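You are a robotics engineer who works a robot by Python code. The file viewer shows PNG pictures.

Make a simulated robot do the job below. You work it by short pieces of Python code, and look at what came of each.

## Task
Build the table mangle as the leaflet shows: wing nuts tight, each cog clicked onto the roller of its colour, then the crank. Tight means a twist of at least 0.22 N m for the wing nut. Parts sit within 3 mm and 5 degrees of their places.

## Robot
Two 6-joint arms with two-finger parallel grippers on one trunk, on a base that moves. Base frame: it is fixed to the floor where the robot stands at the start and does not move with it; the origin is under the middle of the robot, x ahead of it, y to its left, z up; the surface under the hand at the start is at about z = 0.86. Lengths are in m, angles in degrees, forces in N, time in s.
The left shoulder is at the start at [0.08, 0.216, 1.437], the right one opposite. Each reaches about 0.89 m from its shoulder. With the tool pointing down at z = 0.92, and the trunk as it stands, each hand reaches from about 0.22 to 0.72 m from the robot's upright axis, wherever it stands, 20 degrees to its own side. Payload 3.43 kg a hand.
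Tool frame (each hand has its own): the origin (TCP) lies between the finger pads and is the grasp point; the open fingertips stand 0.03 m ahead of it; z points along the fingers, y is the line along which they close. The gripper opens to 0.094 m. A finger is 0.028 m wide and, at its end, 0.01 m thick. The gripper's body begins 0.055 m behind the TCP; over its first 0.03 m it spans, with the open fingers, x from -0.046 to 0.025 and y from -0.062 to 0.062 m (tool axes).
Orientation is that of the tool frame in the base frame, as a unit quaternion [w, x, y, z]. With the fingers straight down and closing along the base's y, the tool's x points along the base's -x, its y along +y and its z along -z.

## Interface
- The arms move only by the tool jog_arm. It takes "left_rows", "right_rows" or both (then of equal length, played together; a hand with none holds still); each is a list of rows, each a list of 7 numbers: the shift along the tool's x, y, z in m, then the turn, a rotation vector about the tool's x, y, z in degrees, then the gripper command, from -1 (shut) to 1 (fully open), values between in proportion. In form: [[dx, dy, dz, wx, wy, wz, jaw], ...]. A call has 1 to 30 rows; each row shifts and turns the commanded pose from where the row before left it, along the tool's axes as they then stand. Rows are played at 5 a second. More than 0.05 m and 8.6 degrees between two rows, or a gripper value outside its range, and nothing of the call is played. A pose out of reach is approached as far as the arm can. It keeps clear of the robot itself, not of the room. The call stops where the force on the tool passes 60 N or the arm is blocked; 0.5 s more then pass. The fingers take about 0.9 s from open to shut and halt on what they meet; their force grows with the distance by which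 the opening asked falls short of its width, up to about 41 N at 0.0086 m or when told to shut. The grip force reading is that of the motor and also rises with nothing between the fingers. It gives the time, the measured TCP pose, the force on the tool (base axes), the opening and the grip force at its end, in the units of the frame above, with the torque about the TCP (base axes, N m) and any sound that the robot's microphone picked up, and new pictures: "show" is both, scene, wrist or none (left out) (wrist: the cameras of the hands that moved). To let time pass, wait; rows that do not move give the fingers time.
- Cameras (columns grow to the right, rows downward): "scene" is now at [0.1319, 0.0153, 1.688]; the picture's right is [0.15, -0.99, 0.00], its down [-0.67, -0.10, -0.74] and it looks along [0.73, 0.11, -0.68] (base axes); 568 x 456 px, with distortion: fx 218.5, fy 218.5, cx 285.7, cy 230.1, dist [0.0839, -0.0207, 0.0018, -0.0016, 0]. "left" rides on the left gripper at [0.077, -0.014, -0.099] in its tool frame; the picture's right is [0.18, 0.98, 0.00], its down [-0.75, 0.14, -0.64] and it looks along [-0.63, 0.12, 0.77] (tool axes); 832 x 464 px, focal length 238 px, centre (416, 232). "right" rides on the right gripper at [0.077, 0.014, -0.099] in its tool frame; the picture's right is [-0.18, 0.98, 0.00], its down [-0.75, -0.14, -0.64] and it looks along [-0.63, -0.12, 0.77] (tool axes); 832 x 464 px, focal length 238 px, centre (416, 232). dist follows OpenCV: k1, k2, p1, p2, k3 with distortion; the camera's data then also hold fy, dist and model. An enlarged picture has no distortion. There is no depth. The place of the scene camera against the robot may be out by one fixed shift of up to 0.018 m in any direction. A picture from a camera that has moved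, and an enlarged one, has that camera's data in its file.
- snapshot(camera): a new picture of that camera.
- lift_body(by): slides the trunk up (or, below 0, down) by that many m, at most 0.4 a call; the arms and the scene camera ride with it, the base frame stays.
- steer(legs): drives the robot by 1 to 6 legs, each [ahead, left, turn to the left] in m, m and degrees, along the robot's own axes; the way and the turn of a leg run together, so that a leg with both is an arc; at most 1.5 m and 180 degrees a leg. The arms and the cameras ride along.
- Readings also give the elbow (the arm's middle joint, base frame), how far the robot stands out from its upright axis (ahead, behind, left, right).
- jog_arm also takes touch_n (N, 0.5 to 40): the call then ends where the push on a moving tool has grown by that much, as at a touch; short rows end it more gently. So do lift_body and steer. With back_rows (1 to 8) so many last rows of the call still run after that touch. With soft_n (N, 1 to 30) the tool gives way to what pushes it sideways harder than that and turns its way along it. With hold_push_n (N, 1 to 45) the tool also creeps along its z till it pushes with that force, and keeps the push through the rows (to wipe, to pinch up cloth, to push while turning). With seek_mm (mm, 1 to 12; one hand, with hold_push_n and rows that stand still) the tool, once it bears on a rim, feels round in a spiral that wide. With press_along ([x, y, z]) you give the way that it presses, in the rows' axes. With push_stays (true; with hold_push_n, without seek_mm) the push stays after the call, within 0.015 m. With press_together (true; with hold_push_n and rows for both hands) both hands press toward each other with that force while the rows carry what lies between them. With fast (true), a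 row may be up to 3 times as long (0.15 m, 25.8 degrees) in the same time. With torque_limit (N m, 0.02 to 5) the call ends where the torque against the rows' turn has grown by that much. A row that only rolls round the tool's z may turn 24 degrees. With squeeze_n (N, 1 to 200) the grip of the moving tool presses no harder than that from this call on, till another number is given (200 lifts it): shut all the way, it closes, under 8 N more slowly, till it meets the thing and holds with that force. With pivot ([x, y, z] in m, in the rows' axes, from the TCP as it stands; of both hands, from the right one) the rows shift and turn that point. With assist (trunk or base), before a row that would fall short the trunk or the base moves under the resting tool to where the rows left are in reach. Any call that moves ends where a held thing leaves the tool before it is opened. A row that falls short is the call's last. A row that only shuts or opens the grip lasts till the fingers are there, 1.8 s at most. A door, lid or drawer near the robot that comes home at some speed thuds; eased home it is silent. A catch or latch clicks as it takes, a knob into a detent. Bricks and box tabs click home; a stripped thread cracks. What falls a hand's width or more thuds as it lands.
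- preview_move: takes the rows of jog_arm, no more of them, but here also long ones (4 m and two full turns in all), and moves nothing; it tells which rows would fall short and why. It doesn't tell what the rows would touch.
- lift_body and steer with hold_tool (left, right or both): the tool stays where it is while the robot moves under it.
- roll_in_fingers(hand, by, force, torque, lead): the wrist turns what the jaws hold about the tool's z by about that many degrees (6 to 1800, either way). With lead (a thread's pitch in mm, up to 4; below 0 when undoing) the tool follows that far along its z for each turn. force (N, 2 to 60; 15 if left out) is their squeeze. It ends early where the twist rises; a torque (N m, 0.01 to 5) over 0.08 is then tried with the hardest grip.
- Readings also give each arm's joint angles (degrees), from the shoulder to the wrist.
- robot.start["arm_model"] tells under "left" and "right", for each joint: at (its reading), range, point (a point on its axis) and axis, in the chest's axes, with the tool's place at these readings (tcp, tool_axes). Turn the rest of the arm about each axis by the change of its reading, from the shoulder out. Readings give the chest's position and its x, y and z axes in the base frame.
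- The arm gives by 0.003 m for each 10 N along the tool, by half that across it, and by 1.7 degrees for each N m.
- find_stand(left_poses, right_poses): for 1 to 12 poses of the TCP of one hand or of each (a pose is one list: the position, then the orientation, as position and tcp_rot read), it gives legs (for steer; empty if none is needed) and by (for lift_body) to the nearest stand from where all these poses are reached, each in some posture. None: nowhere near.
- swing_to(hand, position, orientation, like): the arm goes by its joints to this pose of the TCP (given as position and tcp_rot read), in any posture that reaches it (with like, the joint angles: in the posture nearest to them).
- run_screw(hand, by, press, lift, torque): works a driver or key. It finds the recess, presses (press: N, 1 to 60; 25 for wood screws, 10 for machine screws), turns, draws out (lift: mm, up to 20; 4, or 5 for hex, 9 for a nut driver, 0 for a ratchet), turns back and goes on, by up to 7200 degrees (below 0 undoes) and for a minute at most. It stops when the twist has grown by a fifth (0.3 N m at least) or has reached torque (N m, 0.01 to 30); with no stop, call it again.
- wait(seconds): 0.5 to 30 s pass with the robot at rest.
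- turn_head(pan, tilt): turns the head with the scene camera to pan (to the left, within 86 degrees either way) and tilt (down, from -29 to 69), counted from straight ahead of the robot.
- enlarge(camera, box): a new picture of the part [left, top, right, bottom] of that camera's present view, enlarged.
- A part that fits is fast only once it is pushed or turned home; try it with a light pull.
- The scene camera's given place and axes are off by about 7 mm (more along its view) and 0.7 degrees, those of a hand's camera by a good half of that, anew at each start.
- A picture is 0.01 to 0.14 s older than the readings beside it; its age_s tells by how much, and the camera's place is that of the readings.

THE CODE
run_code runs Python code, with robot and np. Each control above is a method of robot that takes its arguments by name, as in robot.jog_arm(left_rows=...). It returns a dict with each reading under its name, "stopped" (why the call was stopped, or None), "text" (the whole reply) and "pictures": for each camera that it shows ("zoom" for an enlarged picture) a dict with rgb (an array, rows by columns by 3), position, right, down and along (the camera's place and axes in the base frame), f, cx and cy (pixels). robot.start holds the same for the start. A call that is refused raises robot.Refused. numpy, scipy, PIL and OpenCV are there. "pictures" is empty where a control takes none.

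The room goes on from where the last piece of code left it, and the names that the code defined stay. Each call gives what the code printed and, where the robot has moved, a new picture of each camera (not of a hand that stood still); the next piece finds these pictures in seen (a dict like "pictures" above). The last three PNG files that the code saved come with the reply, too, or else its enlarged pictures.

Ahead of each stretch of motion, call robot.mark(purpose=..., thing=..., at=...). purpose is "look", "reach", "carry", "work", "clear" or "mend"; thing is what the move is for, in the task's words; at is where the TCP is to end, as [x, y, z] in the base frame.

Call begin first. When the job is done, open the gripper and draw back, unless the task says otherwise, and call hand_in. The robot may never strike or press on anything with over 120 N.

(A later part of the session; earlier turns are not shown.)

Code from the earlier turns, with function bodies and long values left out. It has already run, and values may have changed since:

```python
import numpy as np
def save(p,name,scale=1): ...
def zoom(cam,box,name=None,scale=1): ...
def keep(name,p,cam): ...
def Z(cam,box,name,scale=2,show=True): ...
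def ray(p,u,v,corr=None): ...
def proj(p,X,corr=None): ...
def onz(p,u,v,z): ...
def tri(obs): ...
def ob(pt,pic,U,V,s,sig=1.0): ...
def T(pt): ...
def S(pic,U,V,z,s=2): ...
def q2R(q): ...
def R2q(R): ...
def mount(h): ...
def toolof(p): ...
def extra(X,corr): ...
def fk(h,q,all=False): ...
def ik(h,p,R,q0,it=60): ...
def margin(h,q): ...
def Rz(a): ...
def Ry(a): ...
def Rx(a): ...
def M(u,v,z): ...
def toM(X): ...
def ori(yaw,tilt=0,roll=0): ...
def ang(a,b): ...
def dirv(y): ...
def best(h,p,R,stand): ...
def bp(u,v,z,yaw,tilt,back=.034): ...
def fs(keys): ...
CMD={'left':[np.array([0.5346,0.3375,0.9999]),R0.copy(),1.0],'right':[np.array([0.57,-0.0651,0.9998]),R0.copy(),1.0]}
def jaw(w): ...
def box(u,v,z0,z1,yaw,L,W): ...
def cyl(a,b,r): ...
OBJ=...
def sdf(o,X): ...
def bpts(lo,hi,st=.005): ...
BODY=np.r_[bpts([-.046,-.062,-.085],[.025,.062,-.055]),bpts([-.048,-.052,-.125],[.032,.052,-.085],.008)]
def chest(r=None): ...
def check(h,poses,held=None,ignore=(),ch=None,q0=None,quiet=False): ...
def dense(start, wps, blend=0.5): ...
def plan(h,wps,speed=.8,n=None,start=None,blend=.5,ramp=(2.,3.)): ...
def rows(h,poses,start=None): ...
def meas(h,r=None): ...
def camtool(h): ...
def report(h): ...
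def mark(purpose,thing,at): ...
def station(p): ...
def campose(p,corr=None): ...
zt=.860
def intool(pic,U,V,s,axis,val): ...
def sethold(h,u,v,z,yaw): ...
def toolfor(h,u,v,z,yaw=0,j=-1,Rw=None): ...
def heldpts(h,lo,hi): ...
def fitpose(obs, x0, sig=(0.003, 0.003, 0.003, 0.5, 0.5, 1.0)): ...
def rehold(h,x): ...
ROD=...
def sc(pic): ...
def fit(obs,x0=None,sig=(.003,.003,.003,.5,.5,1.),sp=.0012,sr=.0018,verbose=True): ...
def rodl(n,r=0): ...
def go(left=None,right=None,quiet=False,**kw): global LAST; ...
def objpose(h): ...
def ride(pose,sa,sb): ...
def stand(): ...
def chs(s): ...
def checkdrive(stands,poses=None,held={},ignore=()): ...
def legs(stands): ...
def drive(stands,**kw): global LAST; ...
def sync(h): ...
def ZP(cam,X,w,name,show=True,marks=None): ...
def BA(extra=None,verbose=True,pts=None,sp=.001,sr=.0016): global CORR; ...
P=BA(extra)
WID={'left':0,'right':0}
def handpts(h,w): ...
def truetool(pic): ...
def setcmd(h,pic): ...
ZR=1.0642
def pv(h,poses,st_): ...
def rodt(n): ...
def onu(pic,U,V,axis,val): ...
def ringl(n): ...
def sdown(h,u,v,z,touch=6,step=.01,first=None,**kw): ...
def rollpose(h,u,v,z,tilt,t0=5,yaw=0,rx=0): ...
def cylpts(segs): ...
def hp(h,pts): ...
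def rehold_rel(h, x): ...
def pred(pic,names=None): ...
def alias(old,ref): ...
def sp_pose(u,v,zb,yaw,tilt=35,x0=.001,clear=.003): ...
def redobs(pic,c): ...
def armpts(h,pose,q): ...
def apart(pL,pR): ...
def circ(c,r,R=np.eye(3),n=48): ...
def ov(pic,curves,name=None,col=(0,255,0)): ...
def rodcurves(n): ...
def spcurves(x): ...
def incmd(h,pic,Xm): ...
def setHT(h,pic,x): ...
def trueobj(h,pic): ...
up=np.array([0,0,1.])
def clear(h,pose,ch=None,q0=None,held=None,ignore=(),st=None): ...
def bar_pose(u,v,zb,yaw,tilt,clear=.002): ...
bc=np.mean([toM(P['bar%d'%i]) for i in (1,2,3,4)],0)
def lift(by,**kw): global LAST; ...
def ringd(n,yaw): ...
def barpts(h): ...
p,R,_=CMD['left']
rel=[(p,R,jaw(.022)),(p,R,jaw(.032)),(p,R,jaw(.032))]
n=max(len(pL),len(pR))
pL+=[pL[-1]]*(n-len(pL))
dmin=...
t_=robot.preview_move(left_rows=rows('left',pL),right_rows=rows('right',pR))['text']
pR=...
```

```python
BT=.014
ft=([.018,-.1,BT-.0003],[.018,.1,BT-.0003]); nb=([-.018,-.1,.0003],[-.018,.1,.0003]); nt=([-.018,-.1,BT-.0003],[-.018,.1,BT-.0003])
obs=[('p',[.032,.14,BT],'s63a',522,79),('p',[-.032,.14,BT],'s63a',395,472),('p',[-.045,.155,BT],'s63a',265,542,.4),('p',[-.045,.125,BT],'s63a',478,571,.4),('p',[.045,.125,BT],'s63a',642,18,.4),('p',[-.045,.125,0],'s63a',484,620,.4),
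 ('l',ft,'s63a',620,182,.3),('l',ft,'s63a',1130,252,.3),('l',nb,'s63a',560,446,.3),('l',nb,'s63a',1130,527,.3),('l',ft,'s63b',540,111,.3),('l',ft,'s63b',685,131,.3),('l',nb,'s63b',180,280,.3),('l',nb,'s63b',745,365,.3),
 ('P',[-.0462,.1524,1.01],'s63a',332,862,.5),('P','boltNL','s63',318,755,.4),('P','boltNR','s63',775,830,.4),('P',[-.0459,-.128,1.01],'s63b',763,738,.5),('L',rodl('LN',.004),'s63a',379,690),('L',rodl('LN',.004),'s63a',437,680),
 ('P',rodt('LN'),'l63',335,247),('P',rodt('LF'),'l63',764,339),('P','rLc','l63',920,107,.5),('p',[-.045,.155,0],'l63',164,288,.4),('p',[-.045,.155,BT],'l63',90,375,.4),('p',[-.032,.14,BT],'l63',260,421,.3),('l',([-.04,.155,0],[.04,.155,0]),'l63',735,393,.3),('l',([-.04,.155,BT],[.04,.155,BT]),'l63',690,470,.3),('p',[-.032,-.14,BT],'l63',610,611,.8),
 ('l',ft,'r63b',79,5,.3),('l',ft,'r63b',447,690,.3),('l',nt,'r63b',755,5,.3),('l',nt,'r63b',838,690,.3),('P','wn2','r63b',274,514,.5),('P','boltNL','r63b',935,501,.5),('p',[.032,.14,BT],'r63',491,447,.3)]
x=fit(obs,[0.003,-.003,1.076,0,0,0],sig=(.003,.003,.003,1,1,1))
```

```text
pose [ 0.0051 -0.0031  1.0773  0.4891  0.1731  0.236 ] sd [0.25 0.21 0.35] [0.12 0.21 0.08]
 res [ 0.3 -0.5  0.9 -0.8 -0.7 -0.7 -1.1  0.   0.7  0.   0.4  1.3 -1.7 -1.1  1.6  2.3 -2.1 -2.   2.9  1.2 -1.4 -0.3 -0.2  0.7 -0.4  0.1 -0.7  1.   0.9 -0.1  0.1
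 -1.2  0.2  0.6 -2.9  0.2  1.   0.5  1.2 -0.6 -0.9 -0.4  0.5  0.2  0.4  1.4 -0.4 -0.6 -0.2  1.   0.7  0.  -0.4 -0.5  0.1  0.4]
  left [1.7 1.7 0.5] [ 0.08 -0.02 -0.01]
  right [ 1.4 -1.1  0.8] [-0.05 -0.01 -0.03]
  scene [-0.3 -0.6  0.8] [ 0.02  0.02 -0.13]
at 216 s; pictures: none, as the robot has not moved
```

```python
rehold('right',x)
pR=plan('right',[toolfor('right',-.0004,.0002,1.072),toolfor('right',-.0004,.0002,ZR+.002)],n=5)
mark('carry','top bar',pR[-1][0])
r=go(right=pR,touch_n=8)
ZP('scene',M(0,.125,1.05),48,'s64a'); ZP('scene',M(-.01,-.09,1.03),60,'s64b'); ZP('left',M(0,.1,1.06),330,'l64'); Z('right',[260,0,520,145],'r64b',1.5,False)
pred('s64a'); pred('s64b')
```

```text
right M [-0.0024 -0.0057  1.1039] read-cmd [ 4.8 -1.8  4.9] cam-cmd [ 2.8 -2.3  4. ] rot [0.3  0.14 0.25] F [0.0, 0.4, -6.0] T [-0.04, 0.03, 0.05] w 0.0356 39.9 q [-24.9, 20.8, 0.0, 96.0, 23.0, -105.0, -56.8]
t 217.1 chest [0.175, 0.2645, 1.5054]
s64a {'wn1': (795, 440), 'boltFL': (890, 717), 'rodLFt': (520, 213), 'rodLNt': (399, 605), 'rLc': (507, 319)}
s64b {'crH': (694, 348), 'crT': (517, 23), 'rodRFt': (882, 192), 'wn3': (943, 267), 'rodRNt': (878, 535), 'rRc': (908, 289), 'rRc2': (784, 272)}
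at 217 s; pictures: scene, right, s64a.png, s64b.png, l64.png
```

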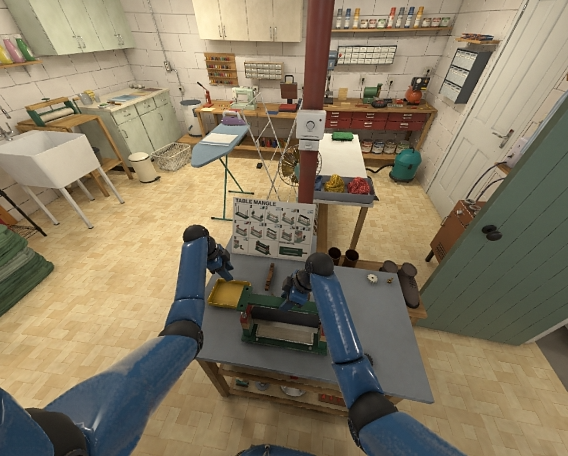

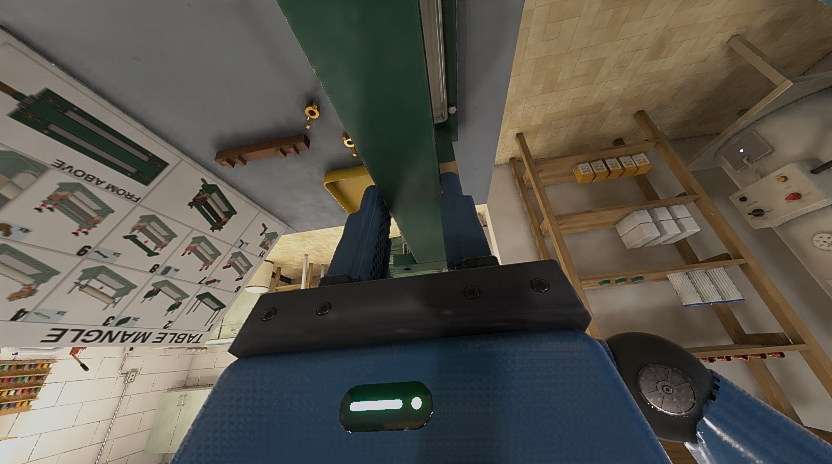

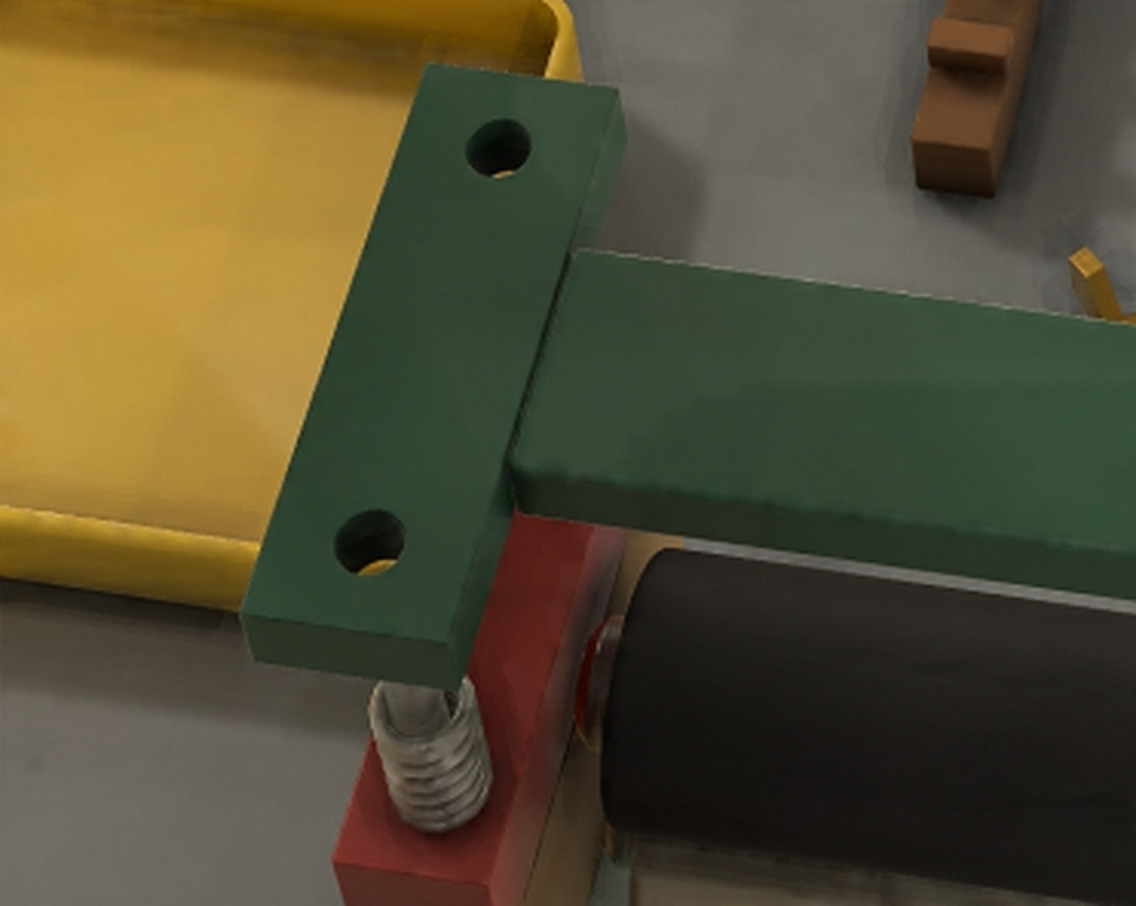

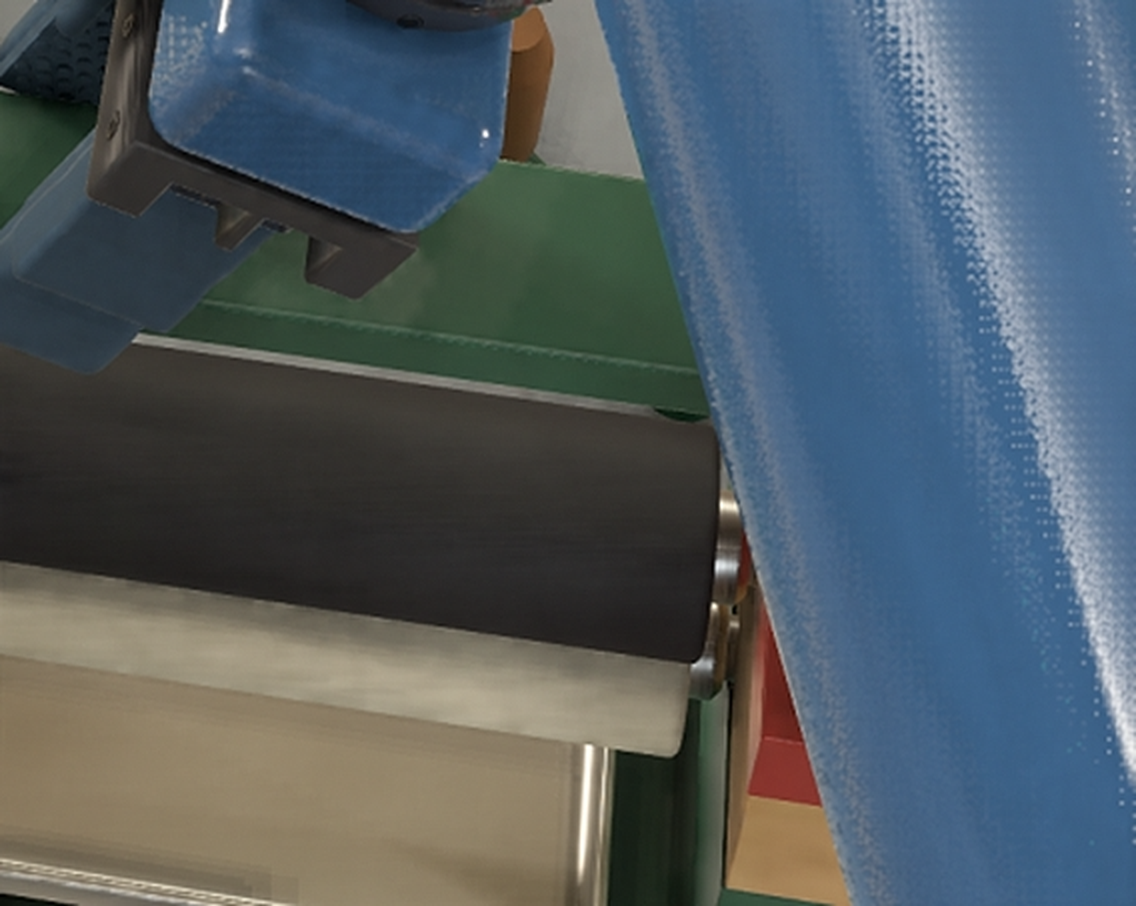

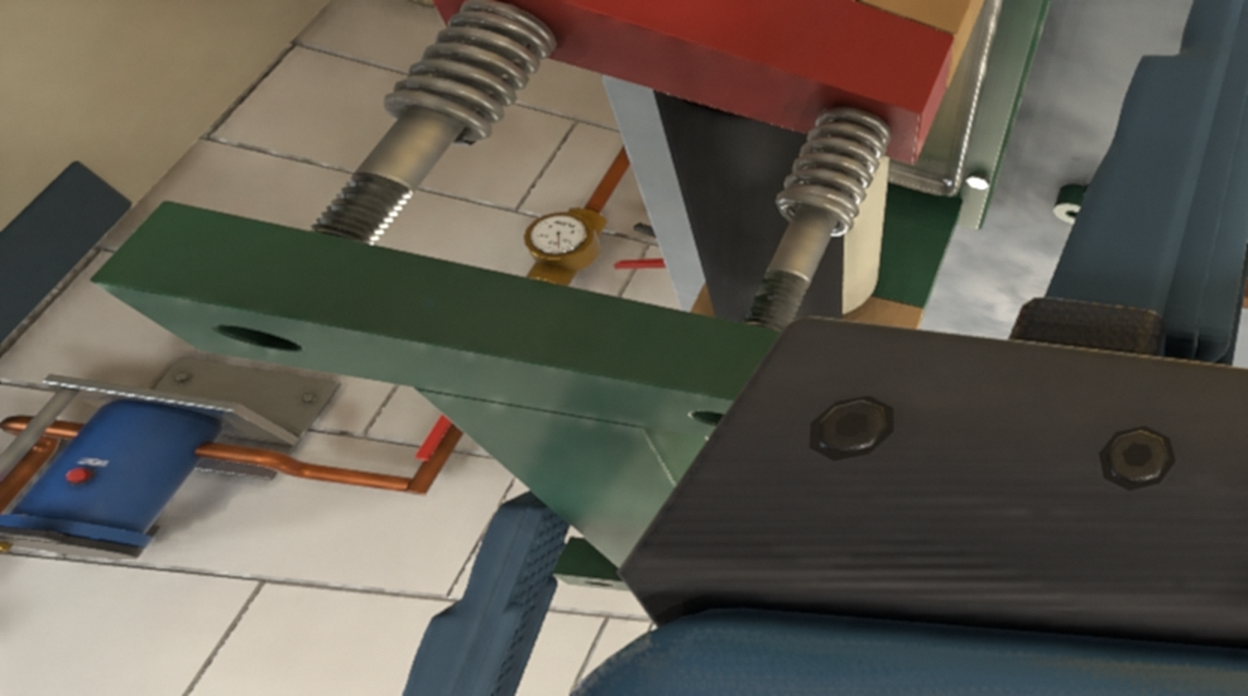

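```python
obs=[('p',[.032,.14,BT],'s64a',498,148),('p',[-.032,.14,BT],'s64a',370,542),('p',[-.045,.155,BT],'s64a',242,614,.4),('p',[-.045,.125,BT],'s64a',451,643,.4),('p',[.045,.125,BT],'s64a',618,87,.4),('p',[.045,.155,BT],'s64a',426,65,.4),('p',[-.045,.125,0],'s64a',459,691,.4),
 ('l',ft,'s64a',600,252,.5),('l',ft,'s64a',1130,322,.5),('l',nb,'s64a',530,514,.5),('l',nb,'s64a',1130,598,.5),('l',ft,'s64b',510,161,.5),('l',ft,'s64b',640,179,.5),('l',nb,'s64b',145,333,.5),('l',nb,'s64b',650,408,.5),
 ('P',[-.0462,.1524,1.01],'s64a',333,862,.5),('P',[-.0459,-.128,1.01],'s64b',763,738,.5),('P','crT','s64b',516,28,.7),('L',rodl('LN',.004),'s64a',380,692),('L',rodl('LN',.004),'s64a',438,688),
 ('P',rodt('LN'),'l64',331,247),('P',rodt('LF'),'l64',760,339),('P','rLc','l64',917,107,.5),('p',[-.045,.155,0],'l64',166,201,.4),('p',[-.045,.155,BT],'l64',92,280,.4),('p',[-.032,.14,BT],'l64',259,338,.3),('p',[.032,.14,BT],'l64',715,417,.5),('l',([-.04,.155,0],[.04,.155,0]),'l64',775,327,.3),('l',([-.04,.155,BT],[.04,.155,BT]),'l64',730,400,.3),('p',[-.032,-.14,BT],'l64',600,581,.8)]
x=fit(obs,objpose('right'),sig=(.003,.003,.003,.5,.5,.3))
```

```text
pose [ 0.0001  0.0005  1.0672 -0.1482  0.2062  0.2155] sd [0.3  0.22 0.4 ] [0.15 0.19 0.1 ]
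 res [ 0.4  0.1  0.6  0.2 -1.3 -0.8 -0.8 -0.   0.7  0.   0.3 -1.5  0.4  1.2 -0.9 -0.3  1.2  1.6 -1.  -1.1  1.2  0.2 -1.8 -0.2 -0.1  1.7 -1.8 -1.   0.5 -0.7 -0.1
 -0.9  0.7  0.8 -2.3 -0.2  1.3  0.6  1.2 -0.7 -0.2 -0.1 -2.3 -0.3 -0.4  0.8 -0.2  0.3]
  left [2.1 2.3 0.5] [ 0.02 -0.    0.03]
  scene [-0.2 -0.8 -0. ] [ 0.   -0.03 -0.08]
at 217 s; pictures: none, as the robot has not moved
```

```python
x[5]=.15; rehold('right',x)
zs=[1.0655,1.063,1.060,1.057,1.054,1.0515,1.049,1.046,1.043,1.040,1.037,1.035,1.033,1.031]
pR=[toolfor('right',-.0004,.0002,z) for z in zs]
mark('carry','top bar',pR[-3][0])
r=go(right=pR,touch_n=5); print(objpose('right'))
ZP('scene',M(0,.0,1.05),130,'s65'); ZP('left',M(0,.1,1.04),330,'l65')
```

```text
["stopped in row 13 (right hand): the force on the tool changed by as much as was asked; the commanded pose now lies on the row's line, as far along as the tool got"]
right M [-0.0033 -0.0062  1.0742] read-cmd [ 5.3 -1.8 -0.8] cam-cmd [ 2.5 -2.4  0.8] rot [0.42 0.36 0.29] F [-0.3, -0.4, -4.3] T [0.0, -0.03, 0.01] w 0.0356 40.3 q [-24.9, 19.1, 0.0, 92.7, 22.8, -100.2, -58.8]
t 220.3 chest [0.175, 0.2643, 1.5054]
[-0.0004  0.0002  1.0408  0.      0.     -0.    ]
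at 220 s; pictures: scene, right, s65.png, l65.png
```

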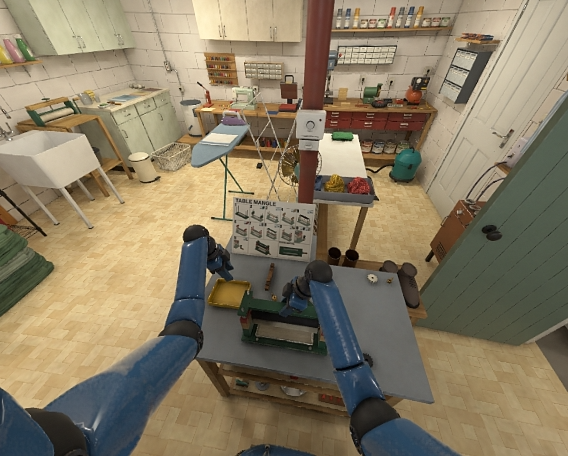

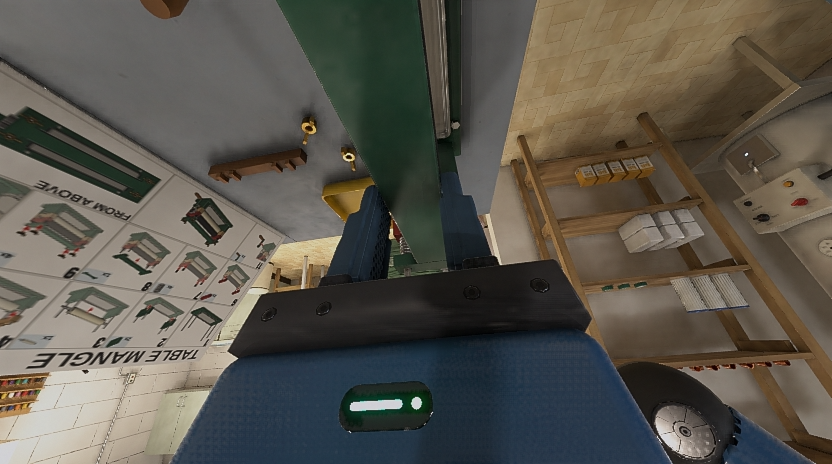

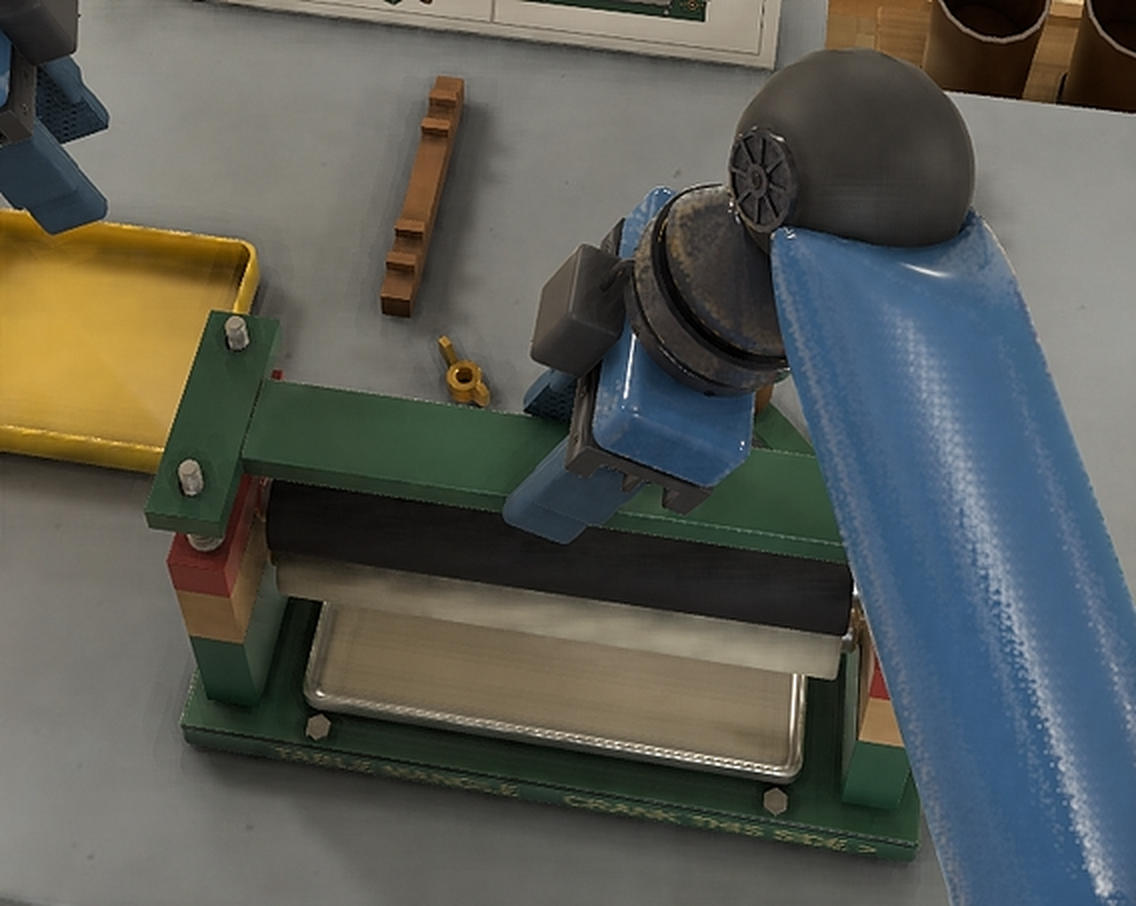

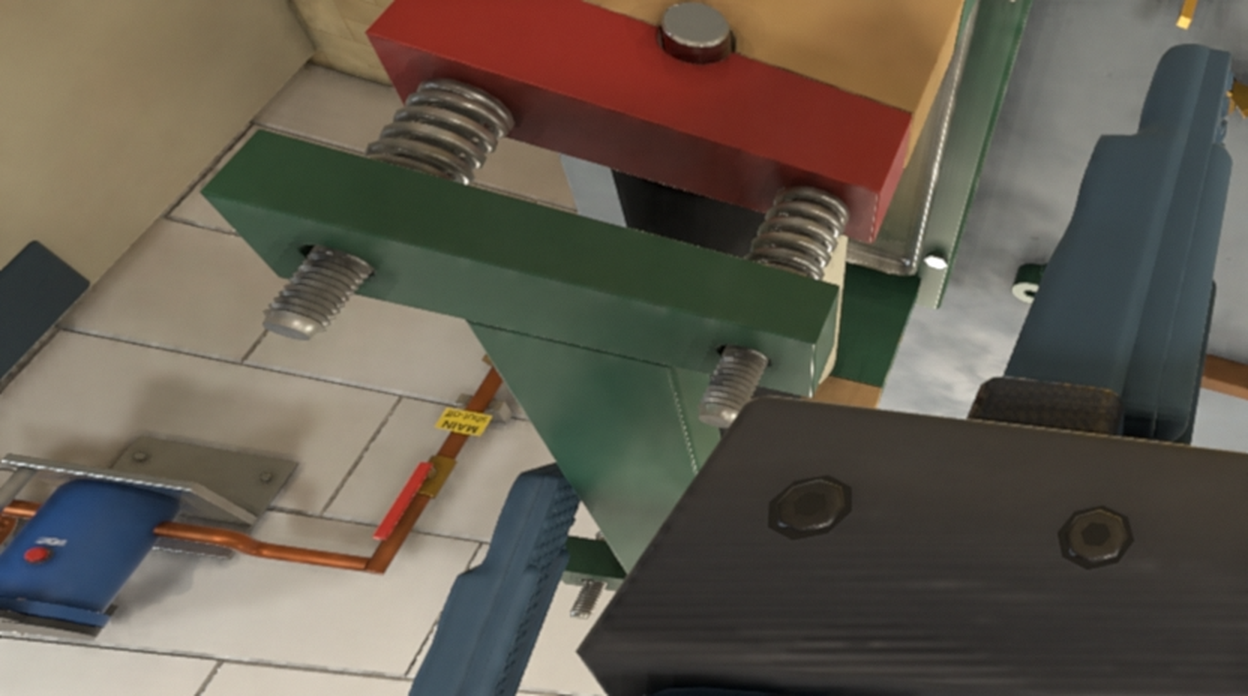

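```python
fit([('P',rodt('LN'),'l65',291,325),('P',rodt('LF'),'l65',716,416),('P','rLc','l65',877,192,.5),('p',[-.045,.155,0],'l65',260,128,.4),('p',[-.045,.155,BT],'l65',203,190,.4),('p',[.045,.155,0],'l65',838,285,.4),('p',[.045,.155,BT],'l65',812,342,.4),('p',[-.032,-.14,BT],'l65',597,584,.8),('P',rodt('RN'),'l65',580,614,.8)],[-.0004,.0002,1.037,0,0,0],sig=(.001,.001,.003,.5,.5,.3))
I3=np.eye(3)
OBJ['beam']=('box',np.array([0,0,1.043]),I3,np.array([.018,.125,.007])); OBJ['barL']=('box',np.array([0,.14,1.043]),I3,np.array([.045,.015,.007])); OBJ['barR']=('box',np.array([0,-.14,1.043]),I3,np.array([.045,.015,.007]))
WN={'wn1':(.1066,.1319,-86.8),'wn2':(.1343,.0719,-134.3),'wn3':(.1296,-.1770,56.2),'wn4':(.312,-.4504,-46.9)}
def nut_pose(u,v,zb,yaw,j=jaw(.04),cl=.002): return (M(u,v,zb+.03+cl),ori(yaw,0),j)
for hd in (0,):
  for u in (-.39,-.42,-.45,-.48):
    for v in (-.07,-.02):
        st=(u,v,hd,.069); print(st,[clear(h,nut_pose(*WN[n][:2],zt,WN[n][2]),ignore=(n,('fing','table')),st=st) for h,n in(('left','wn1'),('right','wn3'))],[clear(h,nut_pose(*WN[n][:2],1.075,WN[n][2]),st=st)[0] for h,n in(('left','wn1'),('right','wn3'))])
for u in (-.58,-.61,-.64,-.67,-.70):
    st=(u,0,0,.069); print(st,[(n,clear(h,nut_pose(*ROD[n],ZR+.006,0),st=st,ignore=('rod'+n,))[0],clear(h,nut_pose(*ROD[n],1.049,0),st=st,ignore=('rod'+n,))[0]) for h,n in(('left','LN'),('left','LF'),('right','RN'),('right','RF'))])
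```

```text
pose [-0.0003 -0.0005  1.0374 -0.3072 -0.1514  0.2763] sd [0.45 0.72 0.53] [0.17 0.26 0.15]
 res [ 0.5 -1.1 -0.8  0.2 -0.4  2.   0.   0.6  0.4 -0.9  0.   0.6 -0.6 -0.4  0.5  0.2  0.6  0.2]
  left [2.6 2.7 0.9] [ 0.05  0.04 -0.03]
(-0.39, -0.07, 0, 0.069) [(29, -10, 'fore-rodLF'), (32, 13, 'fing-cradR')] [-9, -6]
(-0.39, -0.02, 0, 0.069) [(29, -9, 'fore-rodLF'), (31, 13, 'fing-cradR')] [-8, -7]
(-0.42, -0.07, 0, 0.069) [(31, -7, 'fore-rodLF'), (35, 13, 'fing-cradR')] [-7, -4]
(-0.42, -0.02, 0, 0.069) [(31, -7, 'fore-rodLF'), (34, 13, 'fing-cradR')] [-6, -4]
(-0.45, -0.07, 0, 0.069) [(34, -4, 'fore-rodLF'), (39, 13, 'fing-cradR')] [-4, -1]
(-0.45, -0.02, 0, 0.069) [(35, -4, 'fore-rodLF'), (38, 13, 'fing-cradR')] [-4, -2]
(-0.48, -0.07, 0, 0.069) [(38, -1, 'body-wL'), (26, 13, 'fing-cradR')] [-1, 3]
(-0.48, -0.02, 0, 0.069) [(39, -1, 'body-wL'), (32, 13, 'fing-cradR')] [-1, 2]
(-0.58, 0, 0, 0.069) [('LN', -4, 0), ('LF', 3, 6), ('RN', -4, 0), ('RF', 3, 6)]
(-0.61, 0, 0, 0.069) [('LN', -1, 3), ('LF', 7, 10), ('RN', -1, 3), ('RF', 7, 10)]
(-0.64, 0, 0, 0.069) [('LN', 3, 6), ('LF', 12, 15), ('RN', 3, 6), ('RF', 12, 15)]
(-0.67, 0, 0, 0.069) [('LN', 6, 10), ('LF', 19, 23), ('RN', 6, 10), ('RF', 19, 23)]
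(-0.7, 0, 0, 0.069) [('LN', 11, 15), ('LF', -99, -99), ('RN', 11, 15), ('RF', -99, -99)]
at 220 s; pictures: none, as the robot has not moved
```

```python
print(BODY.min(0),BODY.max(0)); 
for z0,z1 in((-.065,-.05),(-.09,-.065),(-.12,-.09),(-.16,-.12)):
    m=(BODY[:,2]>=z0)&(BODY[:,2]<=z1); print(z0,z1,BODY[m].min(0),BODY[m].max(0)) if m.any() else None
st=stand(); print(st)
for du in (0,.006,.01):
    print(du,clear('left',nut_pose(WN['wn1'][0]+du,WN['wn1'][1],zt,-86.8),ignore=('wn1',('fing','table'))))
print(clear('right',nut_pose(*WN['wn3'][:2],zt,56.2),ignore=('wn3',('fing','table'))), best('right',*nut_pose(*WN['wn3'][:2],zt,56.2)[:2],st))
print(robot.preview_move(right_rows=rows('right',[nut_pose(*WN['wn3'][:2],1.0,56.2),nut_pose(*WN['wn3'][:2],zt,56.2)]))['text'][:300])
Z('left',[40,300,330,462],'l65b',1.5); Z('scene',[165,215,265,345],'s65b',2)
```

```text
[-0.048 -0.062 -0.125] [ 0.032  0.062 -0.055]
-0.065 -0.05 [-0.046  -0.062  -0.0636] [ 0.025  0.062 -0.055]
-0.09 -0.065 [-0.048 -0.062 -0.085] [ 0.032   0.062  -0.0679]
-0.12 -0.09 [-0.048 -0.052 -0.117] [ 0.032  0.052 -0.093]
-0.16 -0.12 [-0.048 -0.052 -0.125] [ 0.032  0.052 -0.125]
(np.float64(-0.4990526674457575), np.float64(-0.06974958090641445), np.float64(-0.029878944867525625), np.float64(0.06869999999999998))
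0 (37, -1, 'body-wL')
0.006 (33, 5, 'body-wL')
0.01 (30, 8, 'body-wL')
(-99, None, None) (-99, None)
right hand would fall short: row 2 (row 2: the arm is stretched; short by 0.024 m and 0.0 degrees; the last pose is in reach with the trunk moved by -0.15 m; with assist the robot looks for a place from which the rows are in reach)
at 220 s; pictures: scene, l65b.png, s65b.png
```

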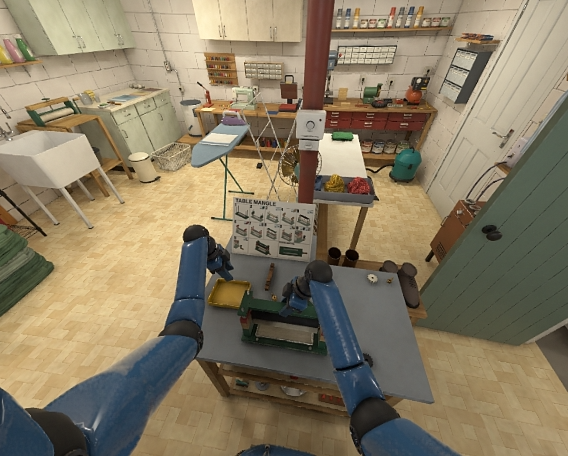

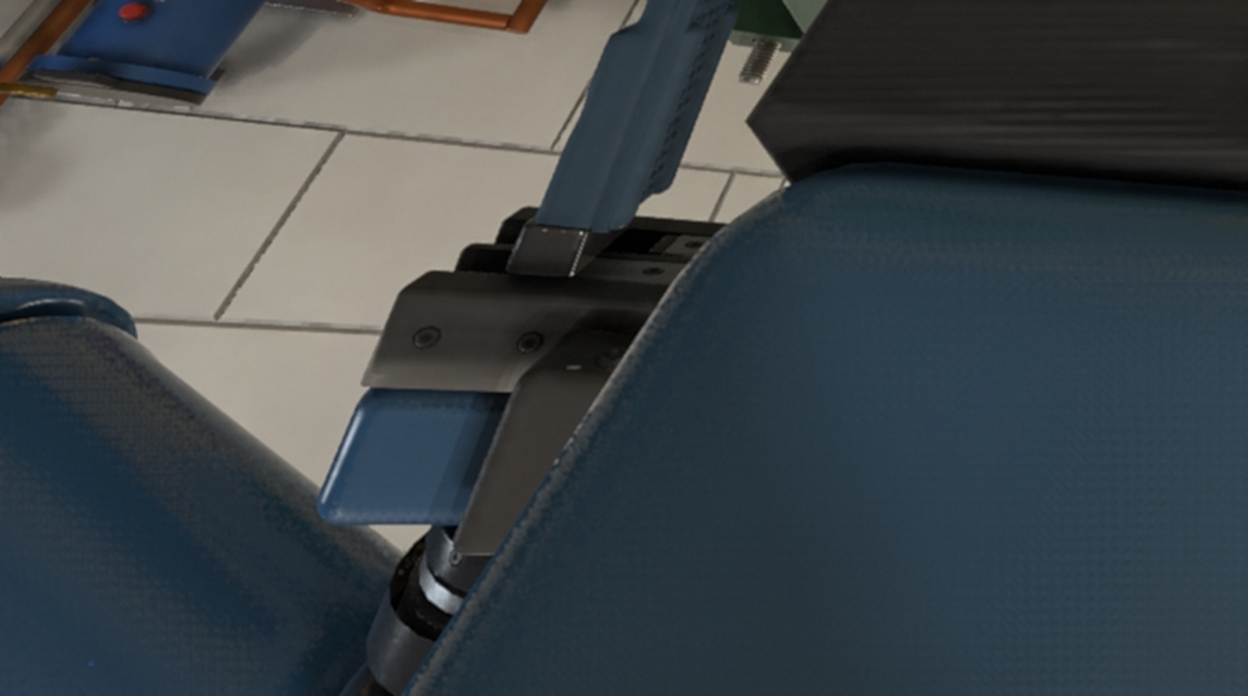

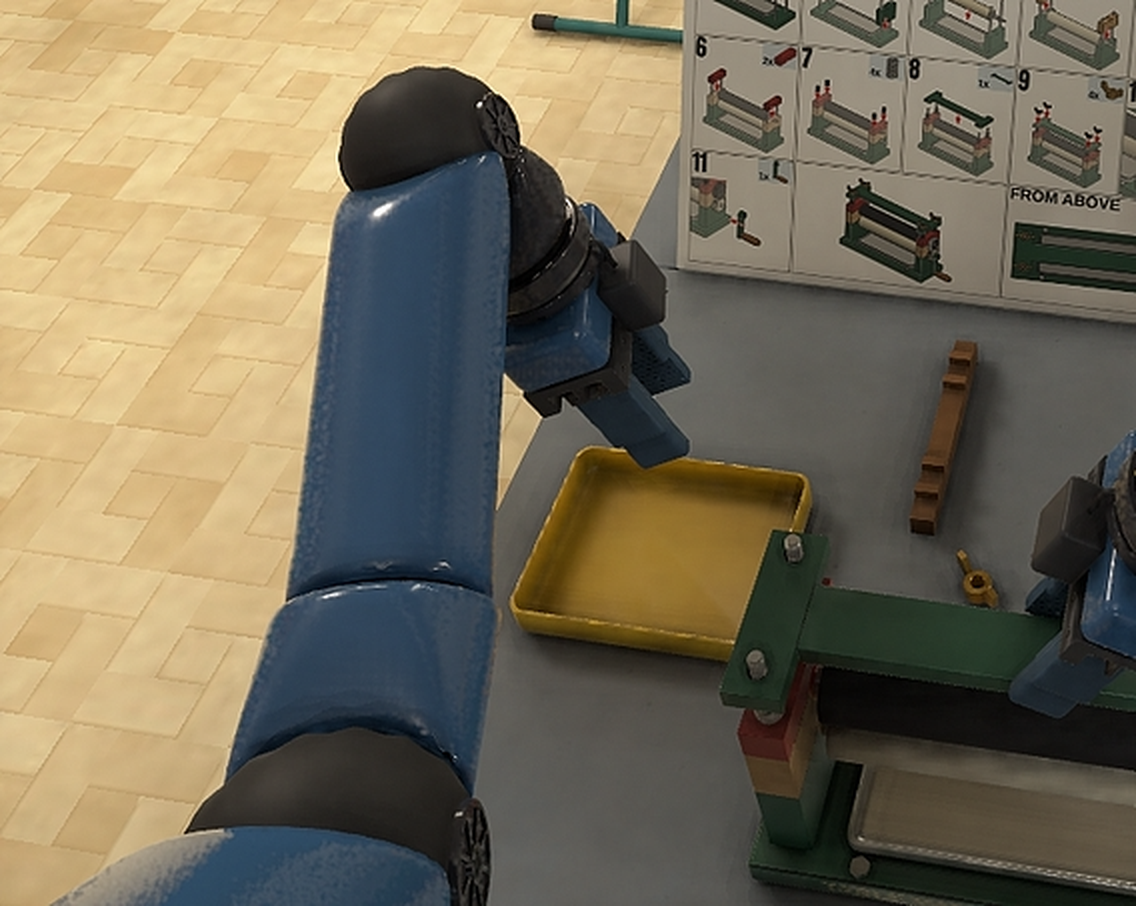

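```python
pic=keep('lfull',robot.snapshot(camera='left')['pictures']['left'],'left'); pt,Rt=truetool('lfull')
for U,V in((216,333),(620,367),(260,262),(583,297)):
    t,d=ray(pic,U,V); t=Rt.T@(t-pt); d=Rt.T@d; print(np.round(t+d*(.025-t[0])/d[0],4))
WID['right']=0
p,R,_=CMD['right']; p=p-up*.003
rel=[(p,R,jaw(.045)),(p,R,jaw(.055)),(p,R,jaw(.055))]
hR=nut_pose(*WN['wn3'][:2],.935,56.2); hL=nut_pose(WN['wn1'][0]+.006,WN['wn1'][1],.915,-86.8,jaw(.044))
pR=rel+plan('right',[(p+up*.035,R,jaw(.055),.4),(M(.08,-.07,1.105),ori(70,22),jaw(.05)),(M(.125,-.165,1.04),ori(58,4),jaw(.04)),hR],start=rel[-1],speed=.7)
pL=plan('left',[(M(.125,.16,1.02),ori(-84,4),jaw(.044)),hL],n=len(pR))
check('left',pL); check('right',pR); apart(pL,pR)
print(robot.preview_move(left_rows=rows('left',pL),right_rows=rows('right',pR))['text'][:300])
```

```text
[ 0.025  -0.0444 -0.0745]
[ 0.025   0.0435 -0.0746]
[ 0.025  -0.0451 -0.0562]
[ 0.025   0.0454 -0.055 ]
left rows 15 min margin (12, 0, [17.0, 31.0, 0.0, 73.0, 18.0, -103.0, -86.0]) end q [-1.0, 31.0, 0.0, 54.0, 0.0, -85.0, -85.0] | near: {'body-rL': (5, 14), 'body-barL': (5, 13), 'body-sp4': (11, 14), 'body-rodLF': (14, 14), 'body-wL': (16, 14)}
right rows 15 min margin (11, 4, [-25.0, 20.0, 0.0, 97.0, 22.0, -104.0, -56.0]) end q [-11.0, 37.0, 0.0, 48.0, -0.0, -85.0, -45.0] | near: {'fing-beam': (-2, 0), 'body-barR': (18, 12)}
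apart mm [191, 183, 172, 160, 147, 152, 154, 161, 169, 176, 183, 188, 188, 186, 186]
every row is in reach
at 220 s; pictures: scene
```

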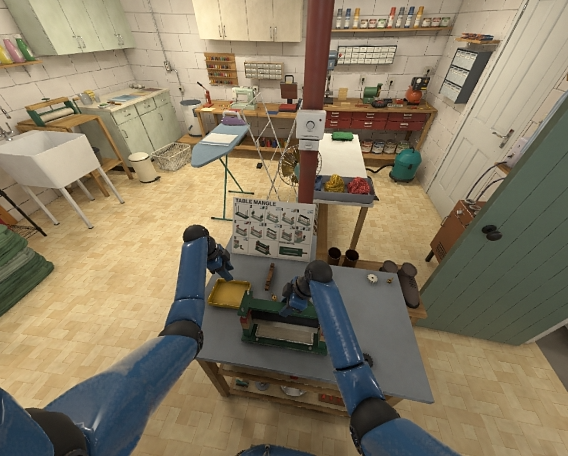

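```python
BODY[:,1]=np.clip(BODY[:,1],-.051,.051)
hL=nut_pose(WN['wn1'][0]+.002,WN['wn1'][1],.915,-86.8,jaw(.04))
pL=plan('left',[(M(.12,.16,1.02),ori(-84,4),jaw(.04)),hL],n=len(pR))
mark('reach','wing nut',hR[0])
r=go(left=pL,right=pR)
ZP('scene',M(0,.0,1.03),130,'s66')
```

```text
left M [0.1095 0.1326 0.9487] read-cmd [1.  0.5 1. ] cam-cmd [1.  0.6 1.7] rot [ 0.1  -0.1  -0.16] F [-0.1, 0.5, 0.5] T [-0.04, -0.03, 0.0] w 0.0394 0.1 q [-1.5, 30.6, 0.0, 55.3, -0.2, -85.8, -85.4]
right M [ 0.1325 -0.1758  0.9678] read-cmd [ 3.8 -1.4 -1.2] cam-cmd [3.  0.9 0.8] rot [0.36 0.25 0.32] F [0.4, -0.7, 0.5] T [0.02, -0.02, -0.01] w 0.0405 0.0 q [-11.0, 38.3, 0.0, 45.0, 0.3, -83.4, -45.5]
t 224.1 chest [0.1738, 0.2631, 1.5059]
at 224 s; pictures: scene, right, left, s66.png
```

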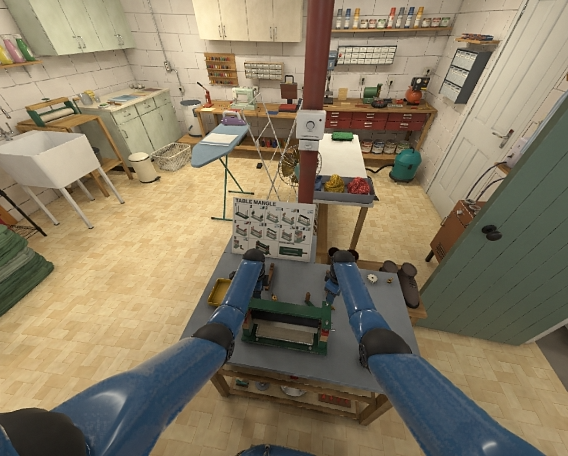

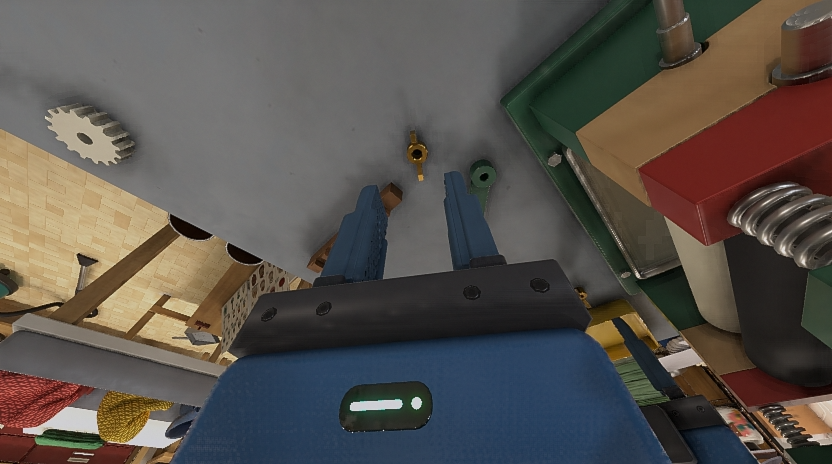

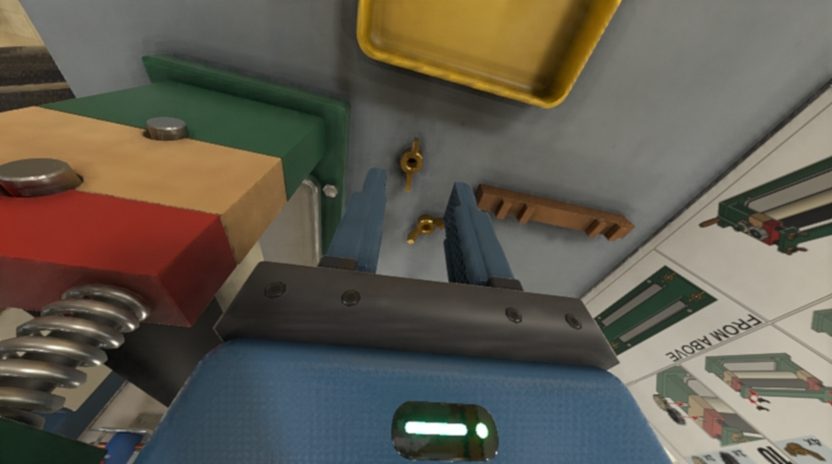

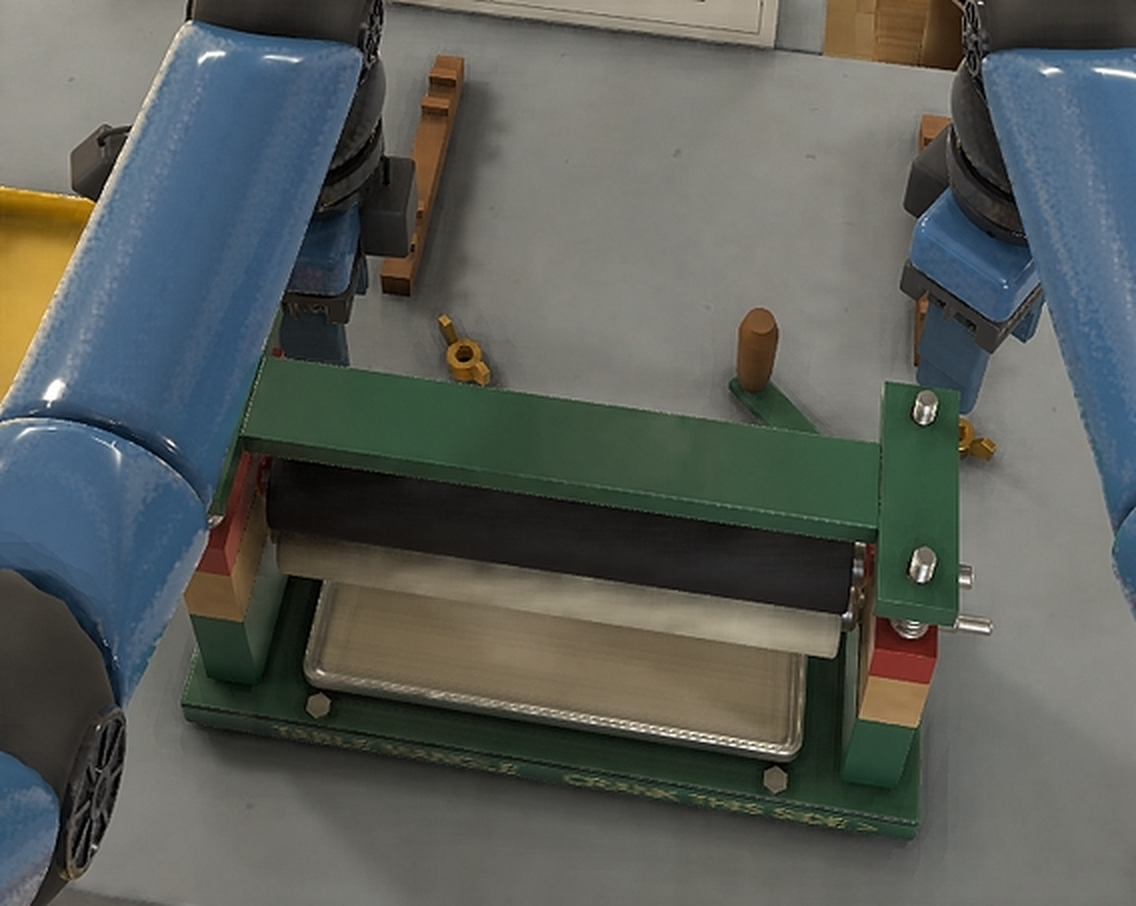

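```python
Z('right',[620,0,832,118],'r66a',1.5)
mark('reach','wing nut',hR[0])
s=stand(); r=drive([(s[0]+.036,s[1],s[2],s[3])],hold_tool='both')
ZP('left',M(*WN['wn1'][:2],.872),200,'l67'); ZP('right',M(*WN['wn3'][:2],.872),200,'r67'); pred('l67'); pred('r67')
```

```text
stopped None stand [-0.4667 -0.0715 -0.0299  0.0699] [0.2083, 0.2588, -6.1] t 225.7
left M [0.1063 0.1312 0.9487] read-cmd [1.2 0.4 0.9] cam-cmd [-2.3 -0.4  1.7] rot [ 0.11 -0.24 -0.16] F [0.0, 0.1, -0.1] T [0.02, -0.04, -0.02] w 0.0394 0.1 q [-1.6, 23.1, 0.0, 67.4, -0.2, -90.4, -85.3]
right M [ 0.1305 -0.1775  0.9654] read-cmd [ 2.5 -1.3 -1.2] cam-cmd [ 0.8 -0.6 -1.6] rot [0.25 0.1  0.32] F [0.4, 0.2, -0.4] T [0.01, -0.02, 0.01] w 0.0405 0.0 q [-11.7, 29.7, 0.0, 59.9, 0.3, -89.7, -44.8]
l67 {'wn1': (624, 346), 'boltFL': (124, 525)}
r67 {'crH': (1043, 482), 'wn3': (625, 346)}
at 226 s; pictures: scene, r66a.png, l67.png, r67.png
```

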